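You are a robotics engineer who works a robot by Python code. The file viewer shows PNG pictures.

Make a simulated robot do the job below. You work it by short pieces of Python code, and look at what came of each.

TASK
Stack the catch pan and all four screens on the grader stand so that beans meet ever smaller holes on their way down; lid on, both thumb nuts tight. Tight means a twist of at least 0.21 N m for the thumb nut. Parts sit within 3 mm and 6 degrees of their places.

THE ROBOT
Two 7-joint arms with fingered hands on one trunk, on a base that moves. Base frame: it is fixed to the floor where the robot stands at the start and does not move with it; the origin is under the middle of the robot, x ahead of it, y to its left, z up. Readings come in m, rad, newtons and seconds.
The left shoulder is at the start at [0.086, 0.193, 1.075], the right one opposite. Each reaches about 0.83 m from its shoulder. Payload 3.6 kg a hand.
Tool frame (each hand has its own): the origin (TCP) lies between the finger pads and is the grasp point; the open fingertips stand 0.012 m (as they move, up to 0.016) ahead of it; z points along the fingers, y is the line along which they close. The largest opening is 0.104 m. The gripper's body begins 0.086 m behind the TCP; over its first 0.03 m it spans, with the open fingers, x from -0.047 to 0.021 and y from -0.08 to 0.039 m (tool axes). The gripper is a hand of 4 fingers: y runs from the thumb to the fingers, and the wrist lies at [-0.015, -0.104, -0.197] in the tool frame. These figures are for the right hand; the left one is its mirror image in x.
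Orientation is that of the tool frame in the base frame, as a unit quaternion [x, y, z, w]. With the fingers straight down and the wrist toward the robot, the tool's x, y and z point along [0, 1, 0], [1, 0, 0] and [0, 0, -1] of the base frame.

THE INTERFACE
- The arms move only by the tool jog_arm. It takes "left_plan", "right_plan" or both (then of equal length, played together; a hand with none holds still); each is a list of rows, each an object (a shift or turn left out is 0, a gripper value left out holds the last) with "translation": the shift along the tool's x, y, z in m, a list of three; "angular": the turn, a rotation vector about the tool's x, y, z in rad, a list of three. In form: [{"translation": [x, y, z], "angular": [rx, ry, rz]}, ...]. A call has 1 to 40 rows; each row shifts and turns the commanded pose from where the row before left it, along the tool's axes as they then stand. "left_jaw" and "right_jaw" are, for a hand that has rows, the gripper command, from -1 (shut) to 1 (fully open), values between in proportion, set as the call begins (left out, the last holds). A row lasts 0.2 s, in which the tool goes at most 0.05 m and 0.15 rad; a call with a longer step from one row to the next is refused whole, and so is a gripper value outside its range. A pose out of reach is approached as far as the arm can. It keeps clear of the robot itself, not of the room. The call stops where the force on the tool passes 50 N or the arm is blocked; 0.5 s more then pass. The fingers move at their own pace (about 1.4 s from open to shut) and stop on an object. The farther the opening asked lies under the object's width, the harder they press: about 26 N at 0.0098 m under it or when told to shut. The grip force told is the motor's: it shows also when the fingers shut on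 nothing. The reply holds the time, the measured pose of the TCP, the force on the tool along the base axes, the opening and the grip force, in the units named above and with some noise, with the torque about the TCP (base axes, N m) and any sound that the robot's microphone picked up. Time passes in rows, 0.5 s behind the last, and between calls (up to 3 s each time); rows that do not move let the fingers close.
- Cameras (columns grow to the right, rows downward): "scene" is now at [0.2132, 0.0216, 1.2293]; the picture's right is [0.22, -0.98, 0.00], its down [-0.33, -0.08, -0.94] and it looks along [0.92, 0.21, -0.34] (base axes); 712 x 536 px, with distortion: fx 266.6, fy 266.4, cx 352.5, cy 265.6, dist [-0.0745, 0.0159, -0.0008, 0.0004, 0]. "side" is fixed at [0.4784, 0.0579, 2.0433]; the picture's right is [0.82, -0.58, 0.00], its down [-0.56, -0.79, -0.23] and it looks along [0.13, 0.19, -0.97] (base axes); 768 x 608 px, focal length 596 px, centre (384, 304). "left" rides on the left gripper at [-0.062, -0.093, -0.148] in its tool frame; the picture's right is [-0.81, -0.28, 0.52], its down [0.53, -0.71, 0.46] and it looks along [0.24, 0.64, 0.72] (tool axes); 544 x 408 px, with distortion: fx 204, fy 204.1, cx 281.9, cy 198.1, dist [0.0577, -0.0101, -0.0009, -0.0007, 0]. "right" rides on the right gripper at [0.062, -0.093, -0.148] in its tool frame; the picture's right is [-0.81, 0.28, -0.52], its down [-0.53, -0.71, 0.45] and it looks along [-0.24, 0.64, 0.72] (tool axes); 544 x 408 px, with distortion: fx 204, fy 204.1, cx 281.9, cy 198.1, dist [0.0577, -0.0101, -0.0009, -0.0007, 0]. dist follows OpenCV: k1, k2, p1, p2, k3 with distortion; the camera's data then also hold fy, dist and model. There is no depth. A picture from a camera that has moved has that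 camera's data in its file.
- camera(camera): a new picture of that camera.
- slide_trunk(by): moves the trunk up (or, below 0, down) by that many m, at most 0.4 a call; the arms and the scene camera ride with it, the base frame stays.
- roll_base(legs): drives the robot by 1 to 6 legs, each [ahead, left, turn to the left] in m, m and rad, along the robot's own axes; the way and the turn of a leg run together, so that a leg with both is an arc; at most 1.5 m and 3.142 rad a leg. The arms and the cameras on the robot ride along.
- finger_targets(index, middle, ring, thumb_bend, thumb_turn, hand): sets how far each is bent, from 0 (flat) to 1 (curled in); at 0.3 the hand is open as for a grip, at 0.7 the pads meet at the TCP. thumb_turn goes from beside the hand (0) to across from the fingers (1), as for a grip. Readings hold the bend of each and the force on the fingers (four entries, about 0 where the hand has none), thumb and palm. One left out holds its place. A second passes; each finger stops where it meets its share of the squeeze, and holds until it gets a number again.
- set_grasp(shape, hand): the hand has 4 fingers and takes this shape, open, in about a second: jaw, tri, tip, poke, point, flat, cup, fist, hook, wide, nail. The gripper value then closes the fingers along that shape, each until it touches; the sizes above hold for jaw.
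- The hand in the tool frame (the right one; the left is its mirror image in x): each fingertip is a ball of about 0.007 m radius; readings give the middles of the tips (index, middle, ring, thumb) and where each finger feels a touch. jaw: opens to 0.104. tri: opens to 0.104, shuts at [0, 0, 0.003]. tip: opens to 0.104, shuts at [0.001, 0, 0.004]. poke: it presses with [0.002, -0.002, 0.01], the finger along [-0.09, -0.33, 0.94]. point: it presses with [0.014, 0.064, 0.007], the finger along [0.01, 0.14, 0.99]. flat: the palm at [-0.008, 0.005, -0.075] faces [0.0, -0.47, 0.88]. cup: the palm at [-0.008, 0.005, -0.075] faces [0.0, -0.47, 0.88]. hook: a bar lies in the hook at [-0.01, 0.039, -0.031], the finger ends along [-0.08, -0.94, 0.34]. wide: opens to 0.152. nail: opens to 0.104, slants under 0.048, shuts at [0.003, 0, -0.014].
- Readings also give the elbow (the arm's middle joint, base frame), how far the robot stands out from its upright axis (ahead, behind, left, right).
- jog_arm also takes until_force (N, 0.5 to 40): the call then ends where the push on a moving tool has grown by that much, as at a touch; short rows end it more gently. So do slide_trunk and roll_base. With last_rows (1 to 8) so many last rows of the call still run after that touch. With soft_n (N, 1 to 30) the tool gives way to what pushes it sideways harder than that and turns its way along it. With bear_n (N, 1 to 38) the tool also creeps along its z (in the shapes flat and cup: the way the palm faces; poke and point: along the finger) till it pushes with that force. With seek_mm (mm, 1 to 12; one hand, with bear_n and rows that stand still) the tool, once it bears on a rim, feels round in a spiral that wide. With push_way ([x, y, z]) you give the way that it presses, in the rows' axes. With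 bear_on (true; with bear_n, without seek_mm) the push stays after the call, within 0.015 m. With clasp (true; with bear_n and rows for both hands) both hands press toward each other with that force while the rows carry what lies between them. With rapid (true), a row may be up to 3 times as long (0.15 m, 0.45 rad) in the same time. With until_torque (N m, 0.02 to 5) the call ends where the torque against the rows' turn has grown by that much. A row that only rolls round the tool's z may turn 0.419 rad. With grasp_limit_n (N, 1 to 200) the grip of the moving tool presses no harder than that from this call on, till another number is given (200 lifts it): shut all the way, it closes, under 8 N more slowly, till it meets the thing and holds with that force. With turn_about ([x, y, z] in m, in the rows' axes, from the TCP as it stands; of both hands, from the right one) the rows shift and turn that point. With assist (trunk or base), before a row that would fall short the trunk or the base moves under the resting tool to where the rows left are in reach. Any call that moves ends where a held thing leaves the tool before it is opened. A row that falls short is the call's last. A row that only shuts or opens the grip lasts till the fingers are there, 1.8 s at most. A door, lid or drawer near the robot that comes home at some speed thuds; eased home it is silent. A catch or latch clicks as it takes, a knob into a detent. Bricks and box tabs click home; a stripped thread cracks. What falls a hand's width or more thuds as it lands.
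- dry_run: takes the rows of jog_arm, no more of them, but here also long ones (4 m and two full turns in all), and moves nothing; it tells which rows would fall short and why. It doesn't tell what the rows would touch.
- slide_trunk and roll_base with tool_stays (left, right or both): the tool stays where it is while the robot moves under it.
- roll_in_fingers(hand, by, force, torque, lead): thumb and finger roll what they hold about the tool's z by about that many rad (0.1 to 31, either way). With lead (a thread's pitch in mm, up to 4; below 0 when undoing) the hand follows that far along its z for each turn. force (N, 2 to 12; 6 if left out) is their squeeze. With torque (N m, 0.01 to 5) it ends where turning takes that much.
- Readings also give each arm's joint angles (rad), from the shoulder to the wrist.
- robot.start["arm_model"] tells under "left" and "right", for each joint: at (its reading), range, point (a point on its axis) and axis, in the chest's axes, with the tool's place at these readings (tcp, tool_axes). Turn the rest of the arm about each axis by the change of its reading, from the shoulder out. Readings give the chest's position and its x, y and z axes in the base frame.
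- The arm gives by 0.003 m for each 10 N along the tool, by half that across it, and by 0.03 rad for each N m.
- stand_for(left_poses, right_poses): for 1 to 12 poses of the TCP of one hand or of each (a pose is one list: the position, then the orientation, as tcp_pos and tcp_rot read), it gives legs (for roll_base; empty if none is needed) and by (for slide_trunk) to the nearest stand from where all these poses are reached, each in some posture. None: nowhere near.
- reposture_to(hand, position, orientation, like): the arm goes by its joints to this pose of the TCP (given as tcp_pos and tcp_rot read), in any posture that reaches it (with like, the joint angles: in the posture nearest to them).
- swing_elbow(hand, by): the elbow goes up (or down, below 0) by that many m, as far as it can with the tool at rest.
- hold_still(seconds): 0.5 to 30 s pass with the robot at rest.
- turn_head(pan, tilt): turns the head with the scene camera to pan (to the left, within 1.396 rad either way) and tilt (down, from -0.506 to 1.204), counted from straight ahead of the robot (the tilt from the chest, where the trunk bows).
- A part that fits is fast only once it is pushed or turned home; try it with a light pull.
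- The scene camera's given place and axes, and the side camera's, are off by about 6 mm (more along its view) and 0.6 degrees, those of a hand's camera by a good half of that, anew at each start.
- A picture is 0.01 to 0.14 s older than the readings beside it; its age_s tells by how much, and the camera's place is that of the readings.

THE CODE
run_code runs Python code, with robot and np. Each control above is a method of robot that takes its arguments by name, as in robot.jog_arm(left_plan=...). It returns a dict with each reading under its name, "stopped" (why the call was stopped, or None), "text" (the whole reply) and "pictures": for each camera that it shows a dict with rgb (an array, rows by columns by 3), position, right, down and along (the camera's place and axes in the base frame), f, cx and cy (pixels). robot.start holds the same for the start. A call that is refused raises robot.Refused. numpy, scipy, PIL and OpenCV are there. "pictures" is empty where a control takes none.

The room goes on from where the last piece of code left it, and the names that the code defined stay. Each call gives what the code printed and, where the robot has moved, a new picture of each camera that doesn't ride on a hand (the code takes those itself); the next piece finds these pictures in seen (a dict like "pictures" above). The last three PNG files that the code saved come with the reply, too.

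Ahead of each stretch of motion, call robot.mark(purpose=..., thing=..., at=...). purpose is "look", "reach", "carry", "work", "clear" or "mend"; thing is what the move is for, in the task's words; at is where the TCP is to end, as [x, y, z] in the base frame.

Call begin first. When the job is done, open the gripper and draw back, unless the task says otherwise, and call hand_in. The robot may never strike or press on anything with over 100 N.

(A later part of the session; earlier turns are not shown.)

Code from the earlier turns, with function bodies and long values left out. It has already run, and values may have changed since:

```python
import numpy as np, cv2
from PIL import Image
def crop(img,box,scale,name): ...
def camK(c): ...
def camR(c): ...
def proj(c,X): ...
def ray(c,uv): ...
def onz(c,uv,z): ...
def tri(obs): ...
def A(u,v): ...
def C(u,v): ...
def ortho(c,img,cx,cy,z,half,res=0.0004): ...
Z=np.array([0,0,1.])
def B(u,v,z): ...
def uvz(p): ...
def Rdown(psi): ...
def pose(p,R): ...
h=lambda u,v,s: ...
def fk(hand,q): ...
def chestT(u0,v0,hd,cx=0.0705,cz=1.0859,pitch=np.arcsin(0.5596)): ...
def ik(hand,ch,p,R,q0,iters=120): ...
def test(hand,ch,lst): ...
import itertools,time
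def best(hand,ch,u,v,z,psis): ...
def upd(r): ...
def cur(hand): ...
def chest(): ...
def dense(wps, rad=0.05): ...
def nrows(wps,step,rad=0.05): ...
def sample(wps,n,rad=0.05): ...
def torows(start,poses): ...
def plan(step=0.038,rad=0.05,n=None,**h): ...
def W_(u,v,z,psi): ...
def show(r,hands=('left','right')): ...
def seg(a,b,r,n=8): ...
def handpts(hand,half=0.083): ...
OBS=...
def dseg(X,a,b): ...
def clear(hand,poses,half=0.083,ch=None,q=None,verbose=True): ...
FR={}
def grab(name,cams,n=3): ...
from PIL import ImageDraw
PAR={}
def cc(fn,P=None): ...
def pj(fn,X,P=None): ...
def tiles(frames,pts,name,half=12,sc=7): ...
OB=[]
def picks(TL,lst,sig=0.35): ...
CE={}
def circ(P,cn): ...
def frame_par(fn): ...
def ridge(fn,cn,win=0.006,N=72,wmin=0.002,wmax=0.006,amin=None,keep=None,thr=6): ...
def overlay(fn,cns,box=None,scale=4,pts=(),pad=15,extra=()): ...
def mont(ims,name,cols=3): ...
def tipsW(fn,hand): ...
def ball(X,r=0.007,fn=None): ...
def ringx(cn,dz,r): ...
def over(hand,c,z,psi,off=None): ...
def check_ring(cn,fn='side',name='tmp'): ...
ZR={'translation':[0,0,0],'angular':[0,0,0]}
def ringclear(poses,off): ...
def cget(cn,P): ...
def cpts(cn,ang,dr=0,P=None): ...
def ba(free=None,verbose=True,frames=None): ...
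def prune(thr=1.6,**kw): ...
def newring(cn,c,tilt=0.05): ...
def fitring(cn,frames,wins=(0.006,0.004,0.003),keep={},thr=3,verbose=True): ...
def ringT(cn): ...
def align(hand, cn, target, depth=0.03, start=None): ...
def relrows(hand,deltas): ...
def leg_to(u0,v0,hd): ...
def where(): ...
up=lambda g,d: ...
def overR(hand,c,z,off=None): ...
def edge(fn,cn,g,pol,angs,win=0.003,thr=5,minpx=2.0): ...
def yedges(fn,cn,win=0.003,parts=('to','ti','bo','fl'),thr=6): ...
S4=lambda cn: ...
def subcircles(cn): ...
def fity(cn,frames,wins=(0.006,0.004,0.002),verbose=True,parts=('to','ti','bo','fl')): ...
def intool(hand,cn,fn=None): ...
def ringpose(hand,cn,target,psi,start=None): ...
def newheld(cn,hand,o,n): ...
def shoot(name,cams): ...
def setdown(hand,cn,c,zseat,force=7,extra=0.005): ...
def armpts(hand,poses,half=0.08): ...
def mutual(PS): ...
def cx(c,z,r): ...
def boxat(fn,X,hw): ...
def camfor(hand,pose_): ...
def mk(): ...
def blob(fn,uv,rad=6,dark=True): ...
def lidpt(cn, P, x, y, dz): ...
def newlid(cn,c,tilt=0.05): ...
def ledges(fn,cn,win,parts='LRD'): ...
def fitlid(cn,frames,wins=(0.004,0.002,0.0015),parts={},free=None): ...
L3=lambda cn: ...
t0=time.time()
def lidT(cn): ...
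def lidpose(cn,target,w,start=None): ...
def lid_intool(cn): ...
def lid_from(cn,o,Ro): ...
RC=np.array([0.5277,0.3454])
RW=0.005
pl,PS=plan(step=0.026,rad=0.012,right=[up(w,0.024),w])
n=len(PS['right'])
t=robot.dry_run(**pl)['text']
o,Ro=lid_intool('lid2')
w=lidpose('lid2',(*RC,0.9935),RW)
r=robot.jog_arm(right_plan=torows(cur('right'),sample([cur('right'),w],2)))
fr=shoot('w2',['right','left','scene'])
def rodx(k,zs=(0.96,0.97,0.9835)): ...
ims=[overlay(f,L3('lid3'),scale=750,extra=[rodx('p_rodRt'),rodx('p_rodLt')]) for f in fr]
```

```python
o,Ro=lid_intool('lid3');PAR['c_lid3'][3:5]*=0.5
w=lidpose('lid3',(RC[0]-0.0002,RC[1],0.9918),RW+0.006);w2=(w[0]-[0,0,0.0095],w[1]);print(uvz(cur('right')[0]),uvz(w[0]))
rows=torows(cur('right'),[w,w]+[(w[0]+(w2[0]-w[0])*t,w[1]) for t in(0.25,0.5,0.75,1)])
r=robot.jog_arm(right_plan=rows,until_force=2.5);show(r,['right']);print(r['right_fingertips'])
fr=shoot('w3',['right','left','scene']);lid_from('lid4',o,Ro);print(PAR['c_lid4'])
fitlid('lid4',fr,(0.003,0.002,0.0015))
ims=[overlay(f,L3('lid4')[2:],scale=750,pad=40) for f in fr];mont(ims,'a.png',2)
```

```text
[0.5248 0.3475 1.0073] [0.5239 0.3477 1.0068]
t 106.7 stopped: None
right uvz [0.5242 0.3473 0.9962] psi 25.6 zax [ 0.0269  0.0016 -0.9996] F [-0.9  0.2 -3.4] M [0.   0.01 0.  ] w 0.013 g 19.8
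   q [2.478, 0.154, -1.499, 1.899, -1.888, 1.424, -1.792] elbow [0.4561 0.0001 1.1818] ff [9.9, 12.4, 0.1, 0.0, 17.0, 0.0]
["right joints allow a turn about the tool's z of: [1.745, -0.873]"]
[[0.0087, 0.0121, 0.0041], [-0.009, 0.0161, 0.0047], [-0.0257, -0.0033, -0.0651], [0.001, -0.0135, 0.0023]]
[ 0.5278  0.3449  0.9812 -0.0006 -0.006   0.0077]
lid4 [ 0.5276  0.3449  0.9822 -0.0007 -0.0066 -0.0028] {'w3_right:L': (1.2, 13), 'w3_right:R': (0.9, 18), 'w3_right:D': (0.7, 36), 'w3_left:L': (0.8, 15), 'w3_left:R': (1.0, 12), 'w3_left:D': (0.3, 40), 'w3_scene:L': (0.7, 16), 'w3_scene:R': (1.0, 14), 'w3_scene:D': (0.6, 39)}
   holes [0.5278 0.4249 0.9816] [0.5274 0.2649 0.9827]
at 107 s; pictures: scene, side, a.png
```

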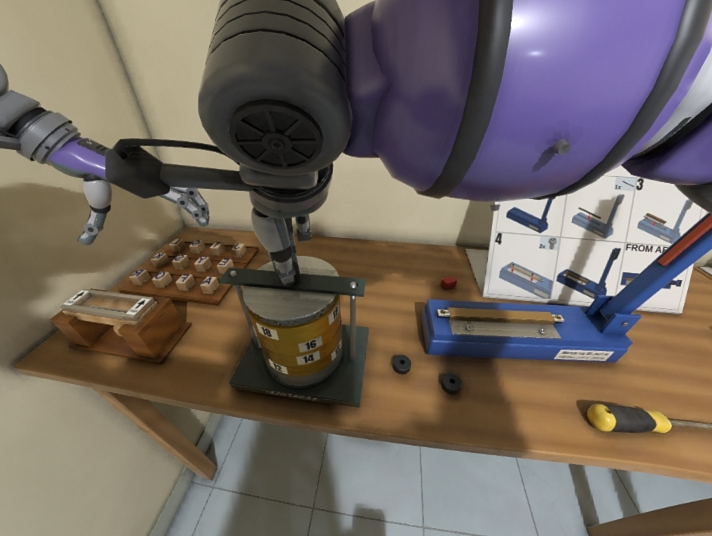

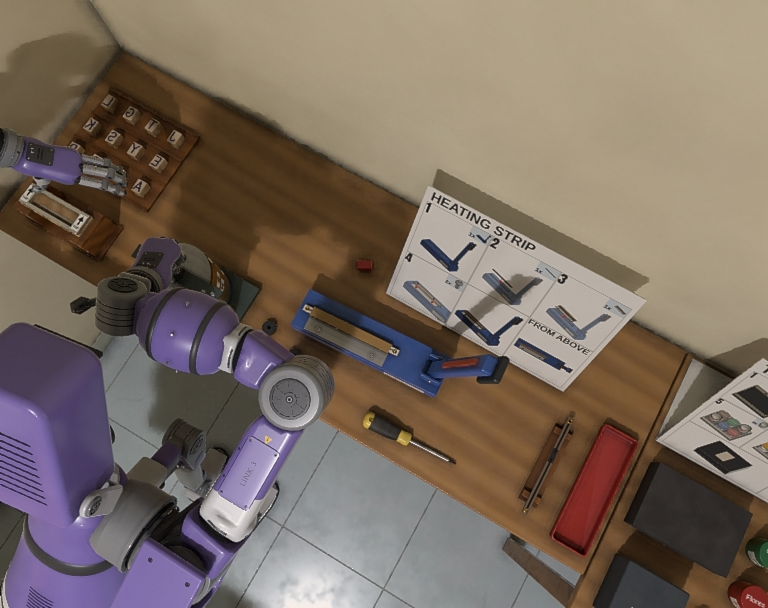

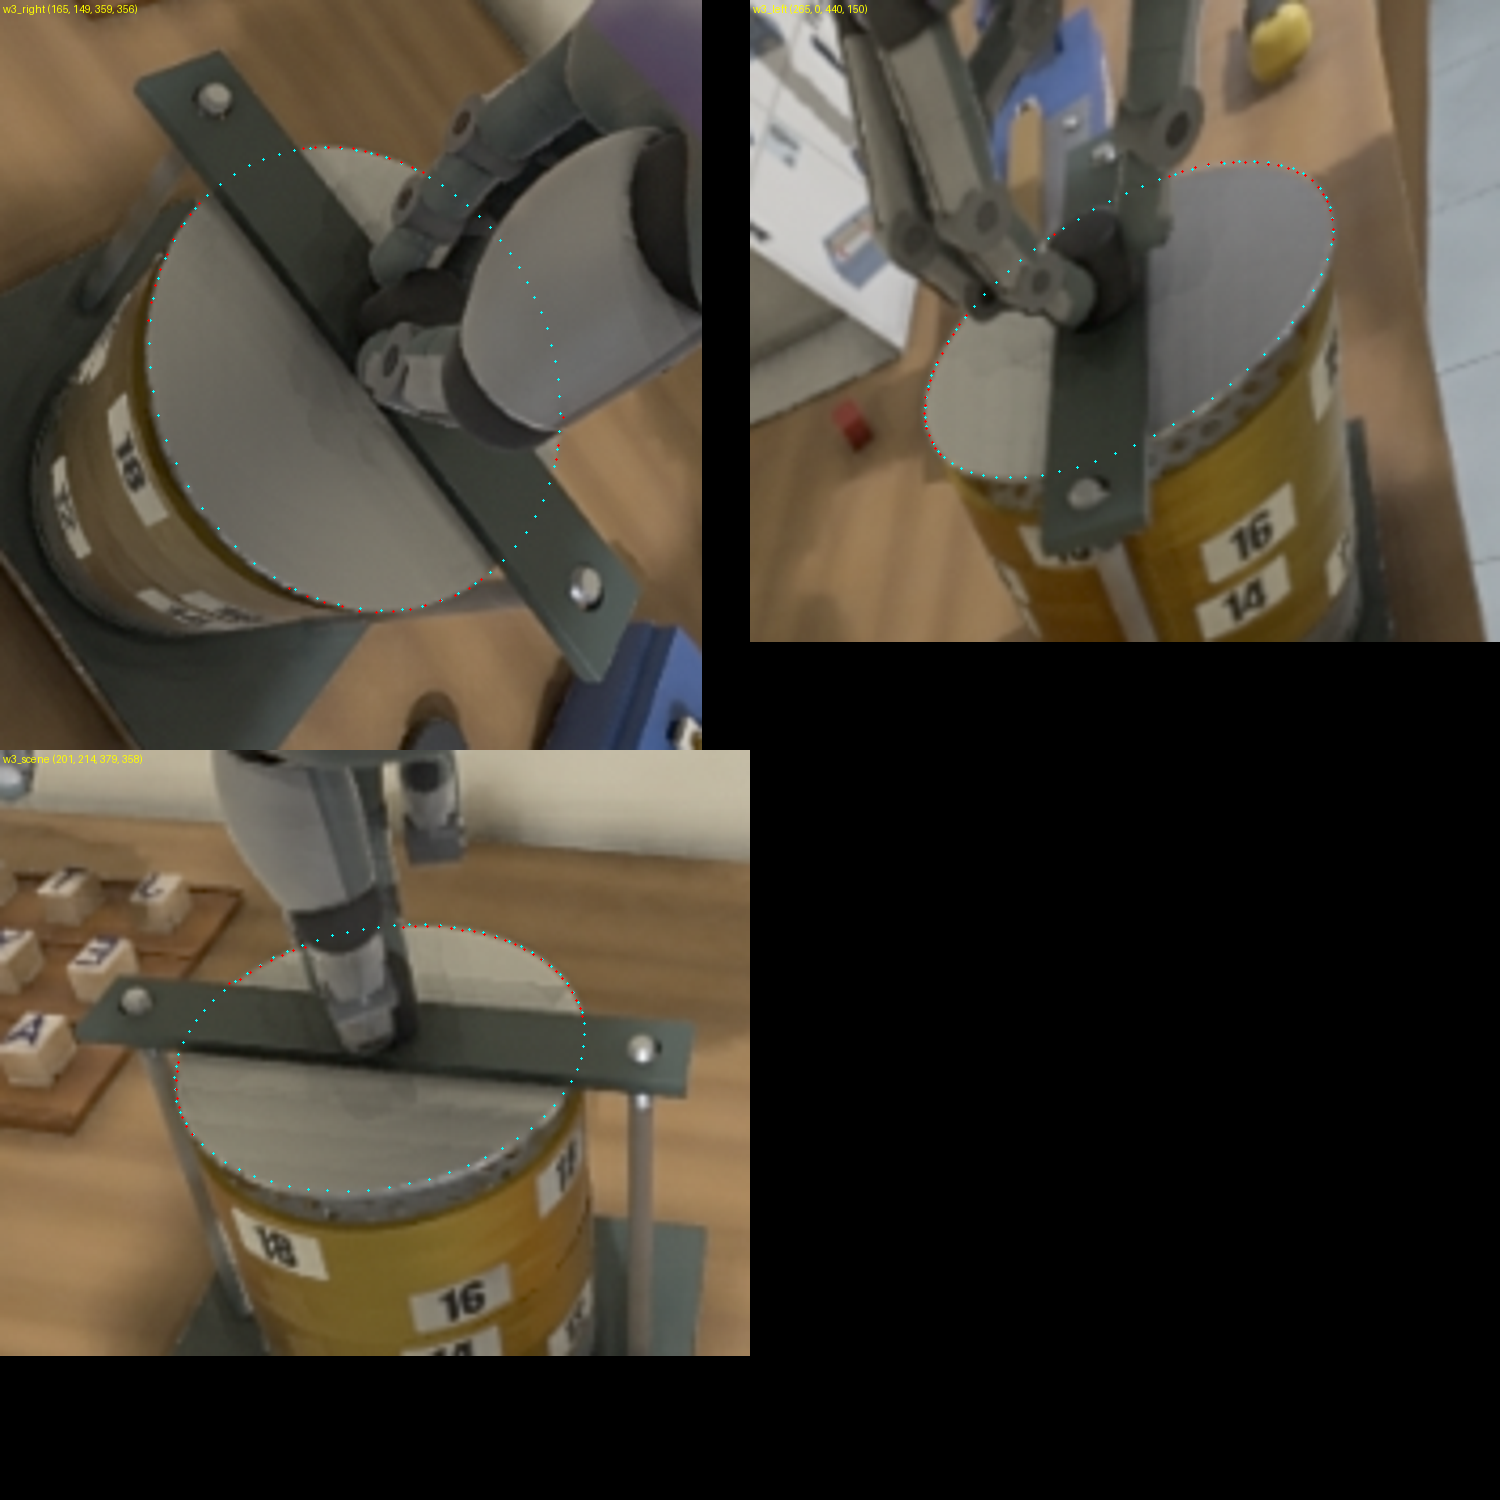

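```python
o,Ro=lid_intool('lid4')
r=robot.jog_arm(right_plan=relrows('right',[(0,0.0001,-0.004)]*3+[(0,0,-0.002)]*5),until_force=8);show(r,['right'])
fr=shoot('w4',['right','left','scene']);lid_from('lid5',o,Ro);print(PAR['c_lid5'])
fitlid('lid5',fr,(0.003,0.002,0.0015),parts={f:'D' for f in fr})
ims=[overlay(f,L3('lid5')[2:],scale=750,pad=40) for f in fr];mont(ims,'a.png',2)
```

```text
t 108.8 stopped: stopped in row 8 (right hand): the force on the tool changed by as much as was asked; the commanded pose now lies on the row's line, as far along as the tool got
right uvz [0.5241 0.3475 0.9812] psi 25.6 zax [ 0.0269  0.0016 -0.9996] F [ 0.8 -0.6 -0.7] M [ 0.01  0.05 -0.01] w 0.0137 g 19.7
   q [2.456, 0.154, -1.524, 1.913, -1.922, 1.412, -1.772] elbow [0.4581 0.0014 1.1707] ff [8.1, 13.2, 0.1, 0.1, 18.2, 0.1]
["right joints allow a turn about the tool's z of: [1.745, -0.873]", "stopped in row 8 (right hand): the force on the tool changed by as much as was asked; the commanded pose now lies on the row's line, as far along as the tool got"]
[ 0.5276  0.3451  0.9672 -0.0007 -0.0066 -0.0028]
lid5 [ 0.5277  0.3446  0.9673  0.0086 -0.0021 -0.0028] {'w4_right:D': (0.6, 36), 'w4_left:D': (0.8, 41), 'w4_scene:D': (0.4, 37)}
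   holes [0.5279 0.4246 0.9671] [0.5274 0.2646 0.9674]
at 109 s; pictures: scene, side, a.png
```

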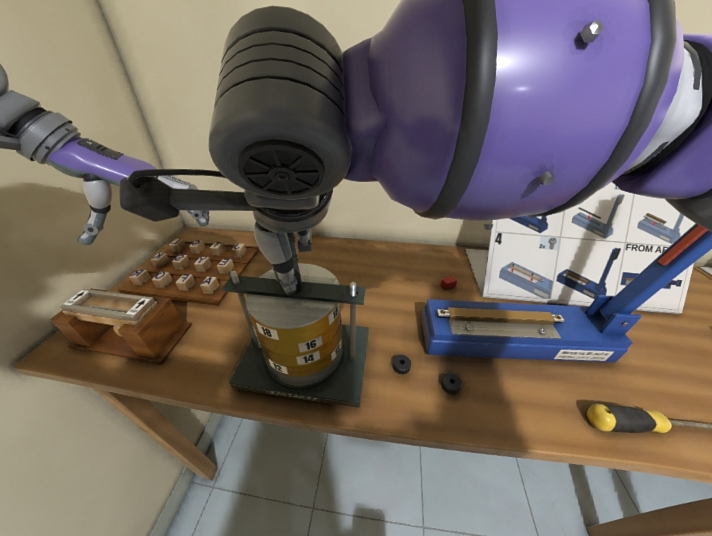

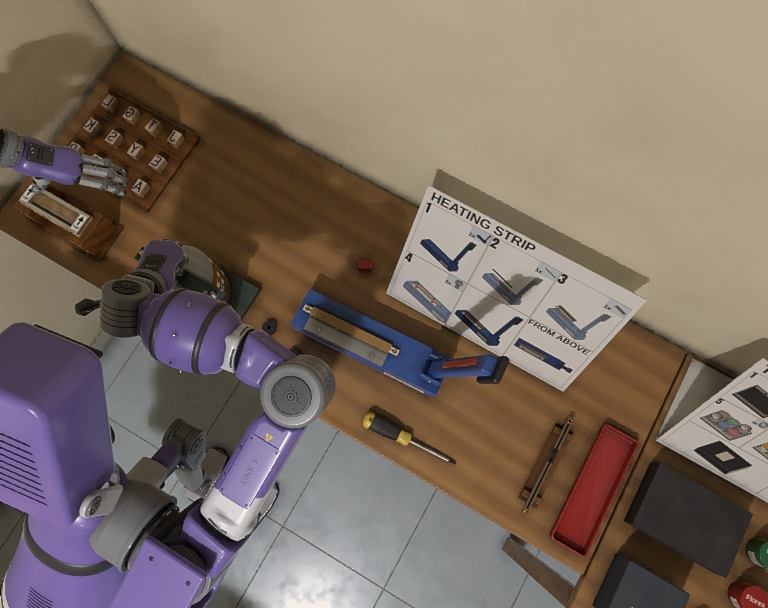

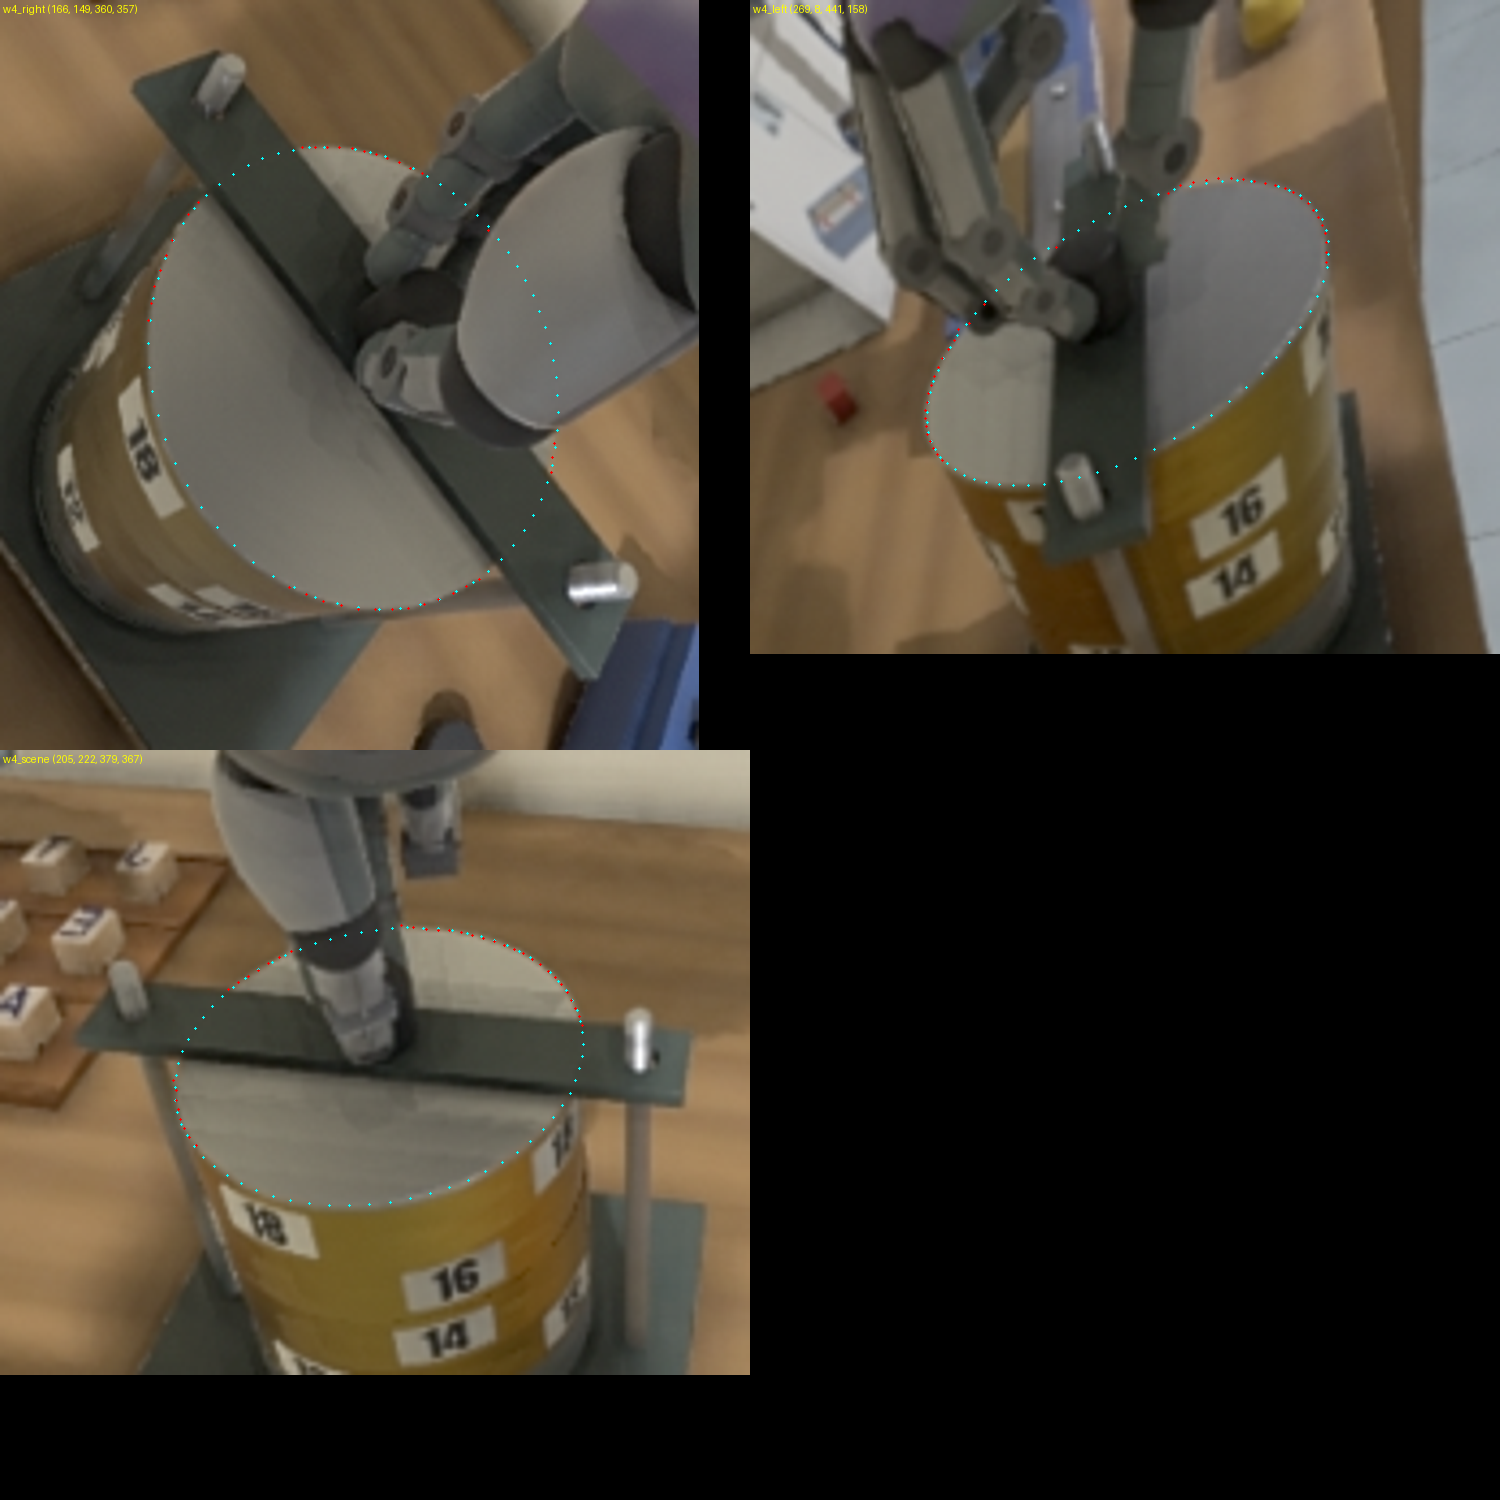

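```python
def rodstrip(fn,k,z0=0.955,z1=0.99,res=0.00005):
    c=PAR[k];cp=uvz(cc(fn)['position']);d=cp[:2]-c[:2];d/=np.linalg.norm(d);t=np.array([-d[1],d[0]])
    zs=np.arange(z1,z0,-res);xs=np.arange(-0.007,0.007,res);Zs,Xs=np.meshgrid(zs,xs,indexing='ij');dep=np.sqrt(np.clip(0.004**2-Xs**2,0,None))
    X=np.stack([c[0]+t[0]*Xs+d[0]*dep,c[1]+t[1]*Xs+d[1]*dep,Zs],-1);uv=pj(fn,X.reshape(-1,3)).astype(np.float32).reshape(*Zs.shape,2)
    im=Image.fromarray(cv2.remap(FR[fn]['rgb'],uv[...,0],uv[...,1],cv2.INTER_CUBIC));ImageDraw.Draw(im).text((2,2),fn+' %.3f'%np.linalg.norm(cp-c),fill=(255,255,0));return im
cands=[]
for fn in FR:
    if FR[fn]['cam'] in('left','right') and not fn.startswith('tmp'):
        for k in('p_rodRt','p_rodLt'):
            X=PAR[k]-[0,0,0.01];c=cc(fn);v=B(*X)-c['position']
            if v@c['along']<0.02: continue
            uv=pj(fn,X)[0]
            if 3<uv[0]<540 and 3<uv[1]<405: cands.append((1/np.linalg.norm(pj(fn,X+[0,0,0.001])[0]-uv),fn,k))
cands.sort();print(cands[:8])
mont([rodstrip(fn,k) for _,fn,k in cands[:6]],'a.png',6)
OBS['stack']=((.528,.3455,.86),(.528,.3455,.90),.0655);OBS['barR']=((.528,.255,.964),(.528,.44,.964),.012);OBS['plate']=((.46,.25,.818),(.6,.25,.818),.005)
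for nm,c in(('nut1',PAR['p_nut1']),('nut2',PAR['p_nut2'])):
    for psi in(-20,0,20,40):
        print(nm,psi,end=' ');clear('right',[W_(c[0],c[1],z,psi) for z in(0.9,.85,.818)],0.032)
```

```text
[(np.float64(0.2905470941063459), 's8_left', 'p_rodLt'), (np.float64(0.3022967131944118), 's7_left', 'p_rodLt'), (np.float64(0.303695582041607), 's8_left', 'p_rodRt'), (np.float64(0.32170770666252996), 's7_left', 'p_rodRt'), (np.float64(0.3515870020332582), 's6_left', 'p_rodLt'), (np.float64(0.36066186497376446), 's6_left', 'p_rodRt'), (np.float64(0.3996698760245579), 'u3_left', 'p_rodLt'), (np.float64(0.4042846145188217), 'u2_left', 'p_rodLt')]
nut1 -20 right margin (np.float64(0.3), 0, np.int64(6)) q [ 2.3   0.36 -1.94  2.15 -2.17  1.6  -0.93] elbow [ 0.46 -0.06  1.11] {('rodR', 'hand'): (0.035, 2, 44), ('sealbody', 'hand'): (0.019, 2, 18), ('barR', 'hand'): (0.019, 2, 38), ('stack', 'hand'): (0.025, 2, 44), ('plate', 'hand'): (0.04, 2, 27), ('barR', 'arm'): (0.06, 2, 0)}
nut1 0 right margin (np.float64(0.26), 0, np.int64(4)) q [ 2.2   0.52 -1.84  2.23 -2.34  1.48 -1.32] elbow [ 0.45 -0.11  1.08] {('rodR', 'hand'): (0.044, 1, 37), ('sealbody', 'hand'): (0.015, 2, 18), ('barR', 'hand'): (0.026, 1, 36), ('plate', 'hand'): (0.042, 2, 0), ('stack', 'hand'): (0.059, 2, 44)}
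nut1 20 right margin (np.float64(0.24), 0, np.int64(4)) q [ 2.08  0.67 -1.73  2.25 -2.38  1.28 -1.76] elbow [ 0.42 -0.15  1.05] {('rodR', 'hand'): (0.044, 1, 36), ('sealbody', 'hand'): (0.02, 2, 18), ('barR', 'hand'): (0.026, 1, 36), ('plate', 'hand'): (0.032, 2, 0)}
nut1 40 right margin (np.float64(0.29), 0, np.int64(4)) q [ 2.05  0.76 -1.68  2.2  -2.25  1.03 -2.22] elbow [ 0.41 -0.17  1.05] {('rodR', 'hand'): (0.043, 2, 36), ('barR', 'hand'): (0.024, 1, 36), ('sealbody', 'hand'): (0.03, 2, 18), ('stack', 'hand'): (0.059, 2, 4), ('plate', 'hand'): (0.024, 2, 0)}
nut2 -20 right margin (np.float64(0.11), 0, np.int64(4)) q [ 2.25  0.65 -1.92  2.37 -2.29  1.65 -1.01] elbow [ 0.43 -0.15  1.09] {('sealbody', 'hand'): (0.017, 2, 0)}
nut2 0 right margin (np.float64(0.06), 0, np.int64(4)) q [ 2.1   0.83 -1.78  2.42 -2.44  1.48 -1.46] elbow [ 0.39 -0.19  1.06] {('sealbody', 'hand'): (0.017, 2, 9)}
nut2 20 right margin (np.float64(0.08), 0, np.int64(4)) q [ 2.    0.97 -1.66  2.41 -2.4   1.23 -1.91] elbow [ 0.36 -0.22  1.04] {('sealbody', 'hand'): (0.009, 2, 18)}
nut2 40 right margin (np.float64(0.15), 0, np.int64(4)) q [ 2.    1.05 -1.64  2.34 -2.2   0.96 -2.39] elbow [ 0.34 -0.24  1.05] {('sealbody', 'hand'): (0.006, 2, 18)}
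at 109 s; pictures: a.png
```

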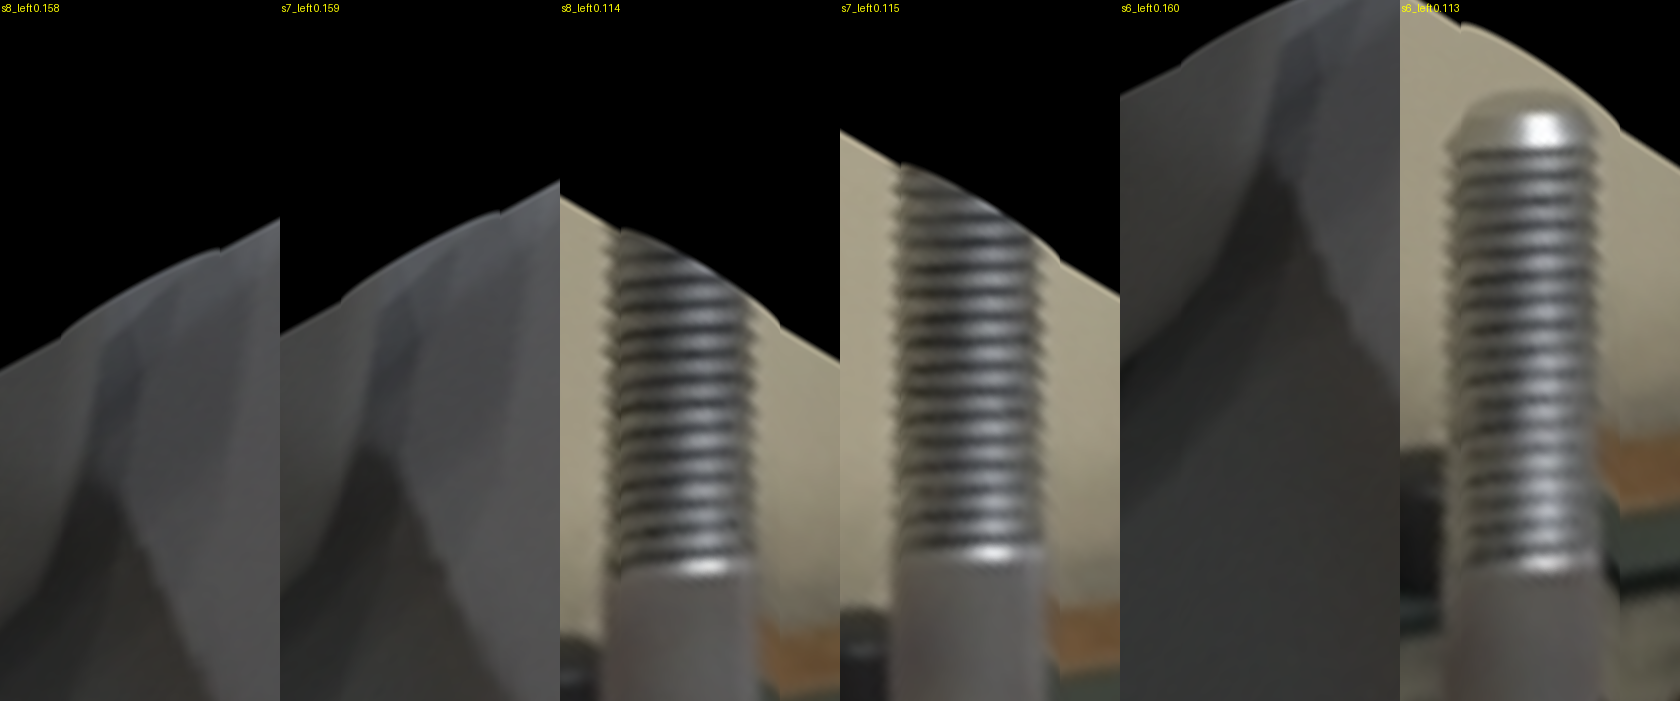

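```python
n1=PAR['p_nut1'].copy();p,R=cur('right')
def mk():
    p,R=cur('right');return plan(step=0.036,rad=0.04,right=[(p+[0,0,0.045],R),W_(.535,.185,1.025,22),W_(n1[0],n1[1],0.862,20)])
pl,PS=mk();clear('right',PS['right'][2:],0.032);t=robot.dry_run(**pl)['text'];assert 'short' not in t,t
robot.mark(purpose='clear',thing='lid',at=list(p+[0,0,0.045]))
r=robot.jog_arm(right_plan=[ZR],right_jaw=-0.1);show(r,['right'])
robot.mark(purpose='reach',thing='thumb nut',at=list(B(n1[0],n1[1],0.818)))
pl,PS=mk();r=robot.jog_arm(**pl);show(r,['right'])
r=robot.set_grasp(shape='tip',hand='right');show(r,['right']);print(r['right_fingertips'])
fr=shoot('x0',['right','left','scene','side'])
newlid('lid6',PAR['c_lid5'],0.02);fitlid('lid6',['x0_left','x0_scene','x0_side'],(0.002,0.0015),parts={f:'D' for f in fr})
ex=[cx(n1,n1[2],.015),cx(n1,n1[2]-.012,.015)]
mont([overlay('x0_right',[],box=(100,60,440,400),scale=800,extra=ex+[ball(x,0.007,'x0_right') for x in tipsW('x0_right','right')]),overlay('x0_scene',[],box=(200,200,520,440),scale=900,extra=ex)],'a.png',2)
```

```text
right margin (np.float64(0.24), 7, np.int64(4)) q [ 2.14  0.68 -1.63  2.27 -2.25  1.34 -1.81] elbow [ 0.42 -0.15  1.07] {('rodR', 'hand'): (0.044, 8, 36), ('barR', 'hand'): (0.026, 9, 36), ('sealbody', 'hand'): (0.033, 9, 18), ('plate', 'hand'): (0.057, 9, 0)}
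t 110.5 stopped: None
right uvz [0.5234 0.3474 0.9808] psi 25.6 zax [ 0.0269 -0.0012 -0.9996] F [-0.8  0.2 -0.1] M [-0.    0.01 -0.03] w 0.0467 g 0.1
   q [2.454, 0.154, -1.525, 1.915, -1.925, 1.412, -1.772] elbow [0.4601 0.0001 1.1722] ff [0.0, 0.0, 0.0, 0.1, 0.1, 0.1]
["right joints allow a turn about the tool's z of: [1.745, -0.873]"]
t 113.4 stopped: None
right uvz [0.539  0.1875 0.8636] psi 20.4 zax [ 0.  0. -1.] F [-0.4  1.2  0.1] M [-0.05  0.03  0.  ] w 0.0467 g 0.0
   q [2.161, 0.668, -1.651, 2.255, -2.244, 1.316, -1.812] elbow [ 0.4241 -0.1524  1.0793] ff [0.0, 0.0, 0.0, 0.0, 0.1, 0.0]
["right joints allow a turn about the tool's z of: [5.411, -0.698]"]
t 114.3 stopped: None
right uvz [0.5392 0.1874 0.864 ] psi 20.4 zax [ 0.  0. -1.] F [-0.  -0.1  0.8] M [-0.03  0.03 -0.03] w 0.0949 g 0.0
   q [2.162, 0.668, -1.651, 2.257, -2.244, 1.318, -1.812] elbow [ 0.4238 -0.15    1.0826] ff [0.1, 0.1, 0.0, 0.1, 0.0, 0.1]
[[0.002, 0.0557, 0.003], [-0.0097, -0.0032, -0.0434], [-0.0255, -0.0064, -0.0554], [-0.0005, -0.0589, 0.002]]
lid6 [ 0.5277  0.3447  0.9671  0.0083 -0.0058 -0.0028] {'x0_left:D': (0.5, 47), 'x0_scene:D': (0.5, 46), 'x0_side:D': (0.5, 54)}
   holes [0.528  0.4247 0.9667] [0.5275 0.2647 0.9676]
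at 120 s; pictures: scene, side, a.png
```

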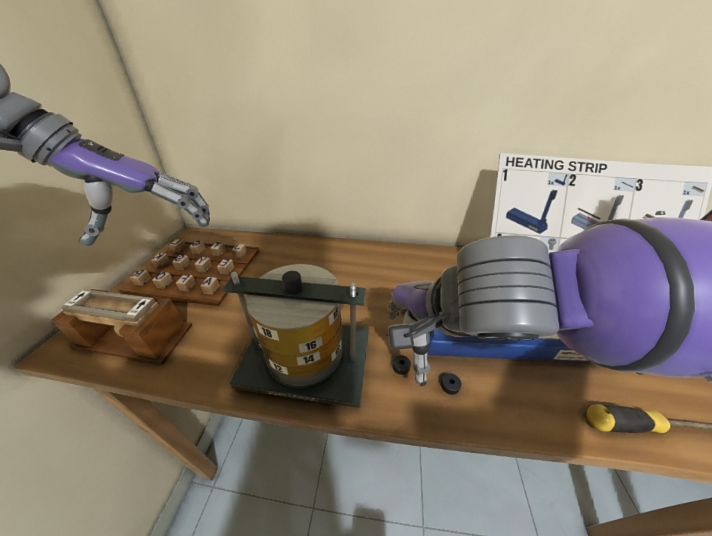

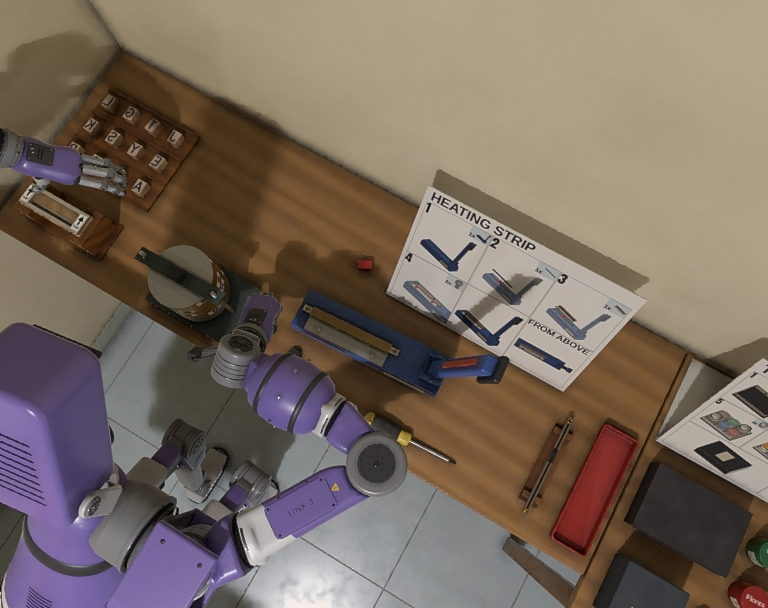

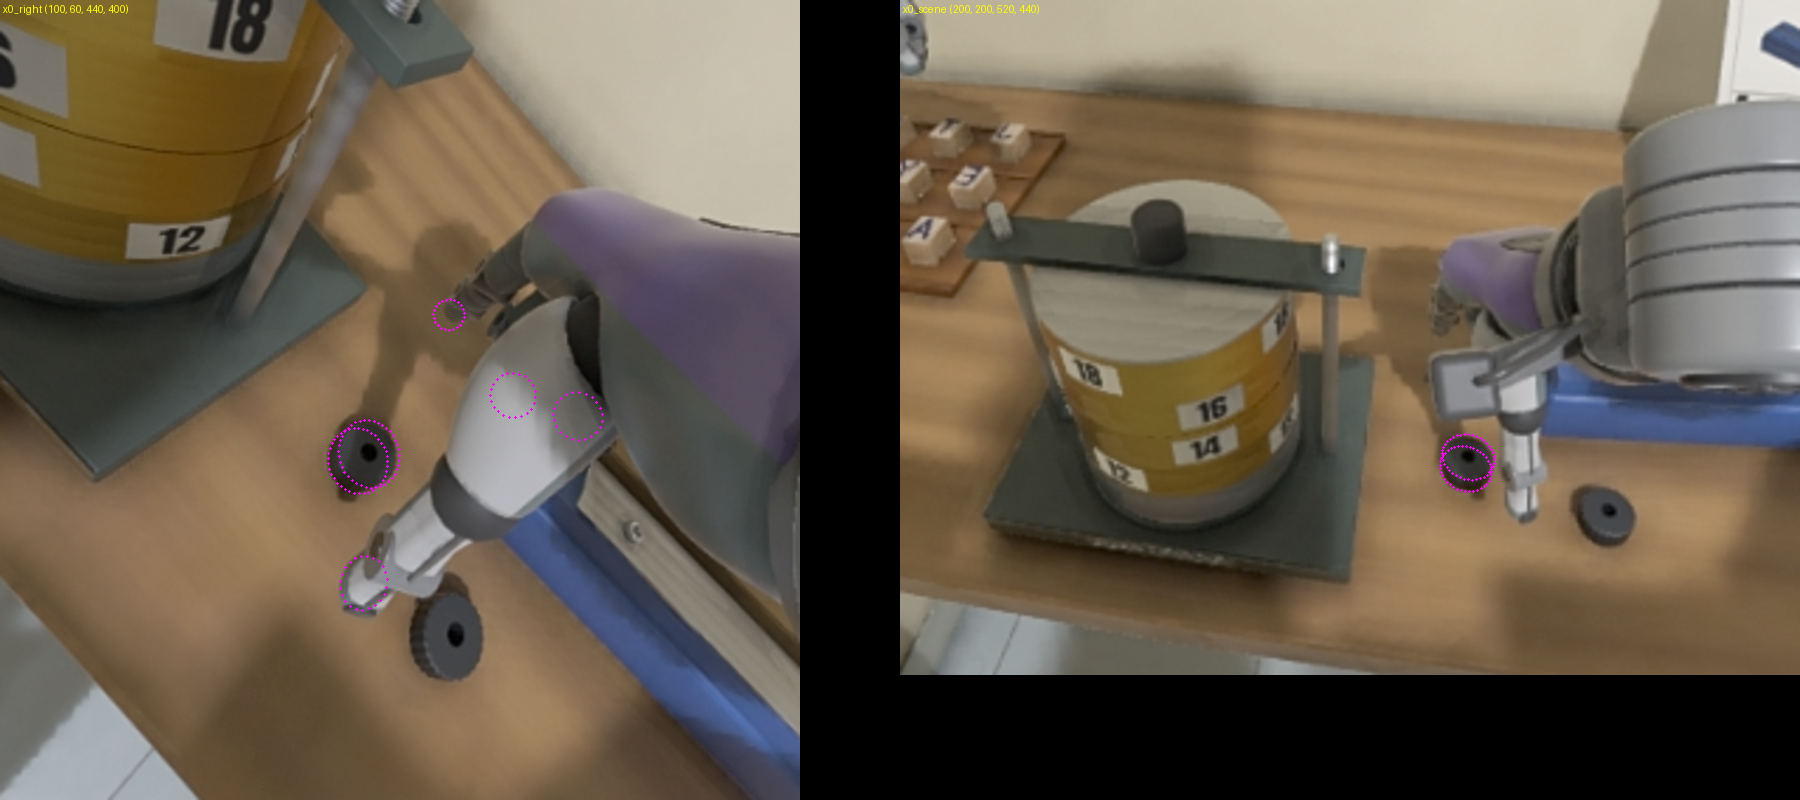

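```python
for k in('nut1','nut2'):
    uv,rr=blob('x0_right',pj('x0_right',PAR['p_'+k])[0],8);print(k,uv,rr,uvz(onz(cc('x0_right'),uv,PAR['p_'+k][2])),PAR['p_'+k]);OB.append(('x0_right',k,uv,0.3))
gn=overR('right',n1,0.8182,(0.0008,0))
pl,PS=plan(step=0.012,right=[gn]);r=robot.jog_arm(**pl,right_jaw=-0.12,until_force=4);show(r,['right']);print(uvz(gn[0]),r['right_fingertips'])
fr=shoot('x1',['right','scene'])
uv,rr=blob('x1_right',pj('x1_right',n1)[0],8);X=onz(cc('x1_right'),uv,n1[2])[0];p,R=cur('right');print(uvz(X),R.T@(X-p))
mont([overlay('x1_right',[],box=(210,160,350,300),scale=700,extra=ex+[ball(x,0.007,'x1_right') for x in tipsW('x1_right','right')]),overlay('x1_scene',[],box=(360,320,450,410),scale=700)],'a.png',2)
```

```text
nut1 [256.3629 251.7971] 3.791945605976511 [[0.5381 0.1864 0.8176]] [0.5383 0.1858 0.8176]
nut2 [293.2011 329.3889] 4.267108607361294 [[0.5136 0.1096 0.8179]] [0.514  0.109  0.8179]
t 124.3 stopped: None
right uvz [0.5398 0.1846 0.8174] psi 20.4 zax [ 0.  0. -1.] F [-0.3 -0.1  1. ] M [0.03 0.01 0.01] w 0.0461 g 0.2
   q [2.098, 0.668, -1.73, 2.239, -2.372, 1.265, -1.775] elbow [ 0.4217 -0.1479  1.0544] ff [0.1, 0.1, 0.0, 0.1, 0.0, 0.0]
["right joints allow a turn about the tool's z of: [5.236, -0.698]"]
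[0.5386 0.185  0.8182] [[-0.0003, 0.0293, 0.0034], [-0.0087, -0.0039, -0.0472], [-0.0255, -0.0064, -0.0554], [0.0003, -0.0315, 0.0023]]
[0.5385 0.1848 0.8176] [ 0.0006 -0.0011 -0.0002]
at 124 s; pictures: scene, side, a.png
```

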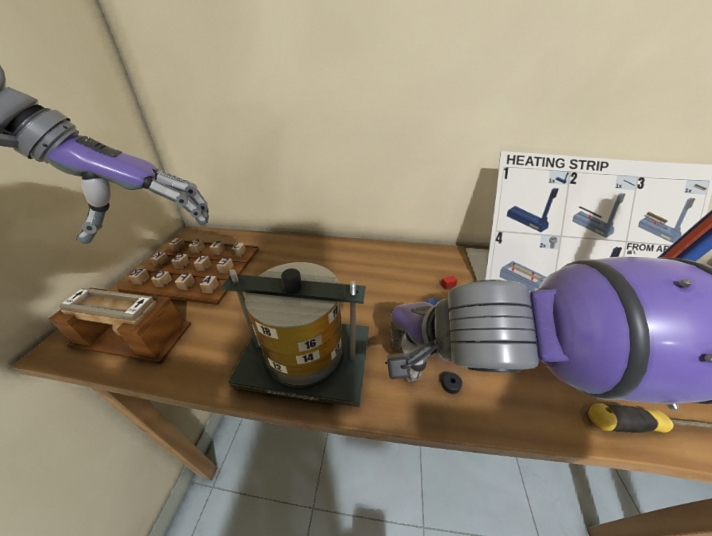

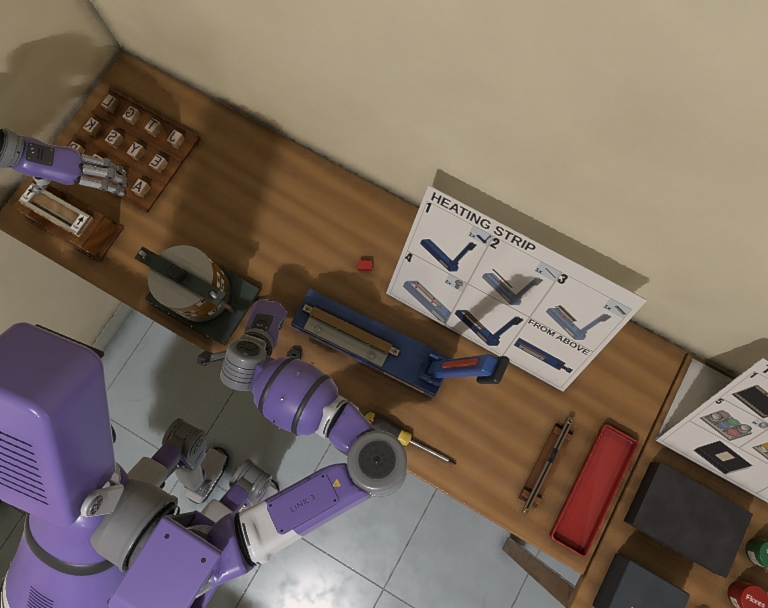

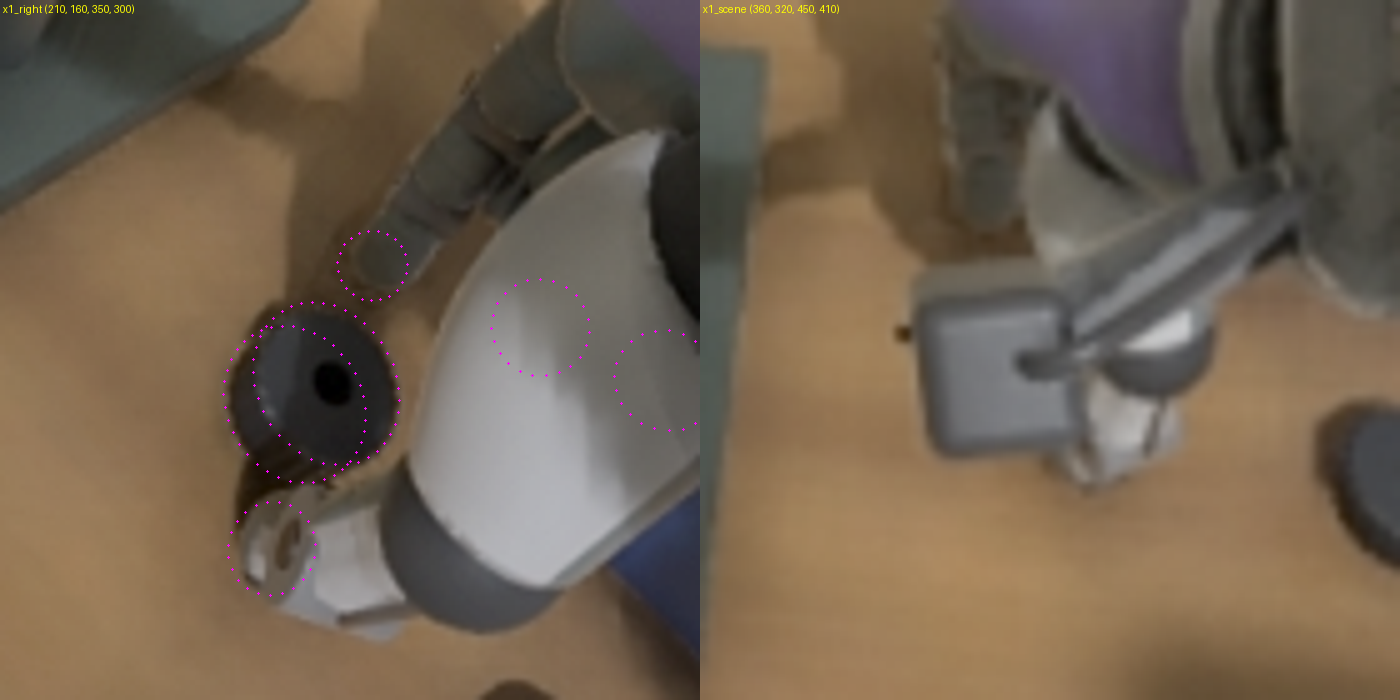

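```python
r=robot.jog_arm(right_plan=[ZR],right_jaw=-1,grasp_limit_n=9);show(r,['right']);print(r.get('right_touch'),r['right_fingertips'])
rodR=np.array([0.5281,0.2653]);rodL=np.array([0.5273,0.4254]);ZROD=0.9845
assert r['right_gripper_width']>0.02
fr=shoot('x2',['right']);uv,rr=blob('x2_right',pj('x2_right',n1)[0],7);X=onz(cc('x2_right'),uv,n1[2])[0];p,R=cur('right');o=R.T@(X-p);print(o)
w=over('right',rodR,ZROD+0.012+0.006+o[2],20,o)
pl,PS=plan(step=0.03,rad=0.025,right=[(np.r_[p[:2],1.025],R),up(w,0.022),w]);clear('right',PS['right'],0.025);print([uvz(p).round(3).tolist() for p,R in PS['right']])
t=robot.dry_run(**pl)['text'];assert 'short' not in t,t
robot.mark(purpose='carry',thing='thumb nut',at=list(w[0]-[0,0,0.008]))
r=robot.jog_arm(**pl);show(r,['right']);print(uvz(w[0]),r.get('right_touch'),r['right_fingertips'])
fr=shoot('x3',['right','left','scene'])
p,R=cur('right');c=uvz(p+R@o);print(c)
ex=[cx(c,c[2],.015),cx(c,c[2]-.012,.015),cx(c,c[2],.004),cx(rodR,ZROD,.004),cx(rodR,.9673,.004)]
mont([overlay(f,[],box=boxat(f,c-[0,0,.012],hw),scale=600,extra=e) for e in(ex,[]) for f,hw in zip(fr,(45,22,30))],'a.png',3)
```

```text
t 126.2 stopped: None
right uvz [0.5396 0.1848 0.8169] psi 20.4 zax [ 0.  0. -1.] F [-0.2 -0.2  1.2] M [-0.03 -0.01 -0.02] w 0.0255 g 9.3
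   q [2.096, 0.668, -1.731, 2.239, -2.374, 1.265, -1.775] elbow [ 0.4217 -0.1479  1.0544] ff [7.7, 0.1, 0.1, 0.1, 7.5, 0.0]
["right joints allow a turn about the tool's z of: [5.236, -0.698]"]
[[0.0008, 0.0153, 0.0027], None, None, [0.0002, -0.0146, 0.003]] [[0.0002, 0.0195, 0.0043], [-0.0082, -0.0033, -0.053], [-0.025, -0.0072, -0.0605], [-0.001, -0.0197, 0.0034]]
[ 0.0001  0.0006 -0.0007]
right margin (np.float64(0.25), 2, np.int64(4)) q [ 2.46  0.39 -1.44  2.07 -1.85  1.5  -1.79] elbow [ 0.45 -0.07  1.17] {('rodR', 'hand'): (0.024, 11, 0), ('sealbody', 'hand'): (0.021, 0, 18), ('barR', 'hand'): (0.027, 1, 36), ('plate', 'hand'): (0.038, 0, 0), ('stack', 'hand'): (0.057, 11, 0)}
[[0.54, 0.185, 0.827], [0.54, 0.185, 0.848], [0.54, 0.185, 0.878], [0.54, 0.185, 0.909], [0.54, 0.185, 0.939], [0.54, 0.185, 0.97], [0.54, 0.185, 1.001], [0.537, 0.201, 1.024], [0.533, 0.231, 1.024], [0.529, 0.257, 1.024], [0.528, 0.265, 1.011], [0.528, 0.265, 1.002]]
t 129.0 stopped: None
right uvz [0.5273 0.2638 1.0015] psi 19.9 zax [ 0.0028 -0.0001 -1.    ] F [-0.2 -0.6 -0.2] M [ 0.04  0.02 -0.01] w 0.0253 g 9.3
   q [2.471, 0.396, -1.466, 2.07, -1.841, 1.482, -1.782] elbow [ 0.4436 -0.0737  1.17  ] ff [7.2, 0.0, 0.1, 0.0, 7.2, 0.0]
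["right joints allow a turn about the tool's z of: [5.236, -0.873]"]
[0.5275 0.265  1.0018] [[0.0014, 0.0142, 0.0036], None, None, [0.0001, -0.0141, 0.0045]] [[0.0013, 0.0193, 0.0044], [-0.0077, -0.0015, -0.0578], [-0.0247, -0.0039, -0.0651], [0.0009, -0.0204, 0.0031]]
[0.5278 0.2641 1.0022]
at 129 s; pictures: scene, side, a.png
```

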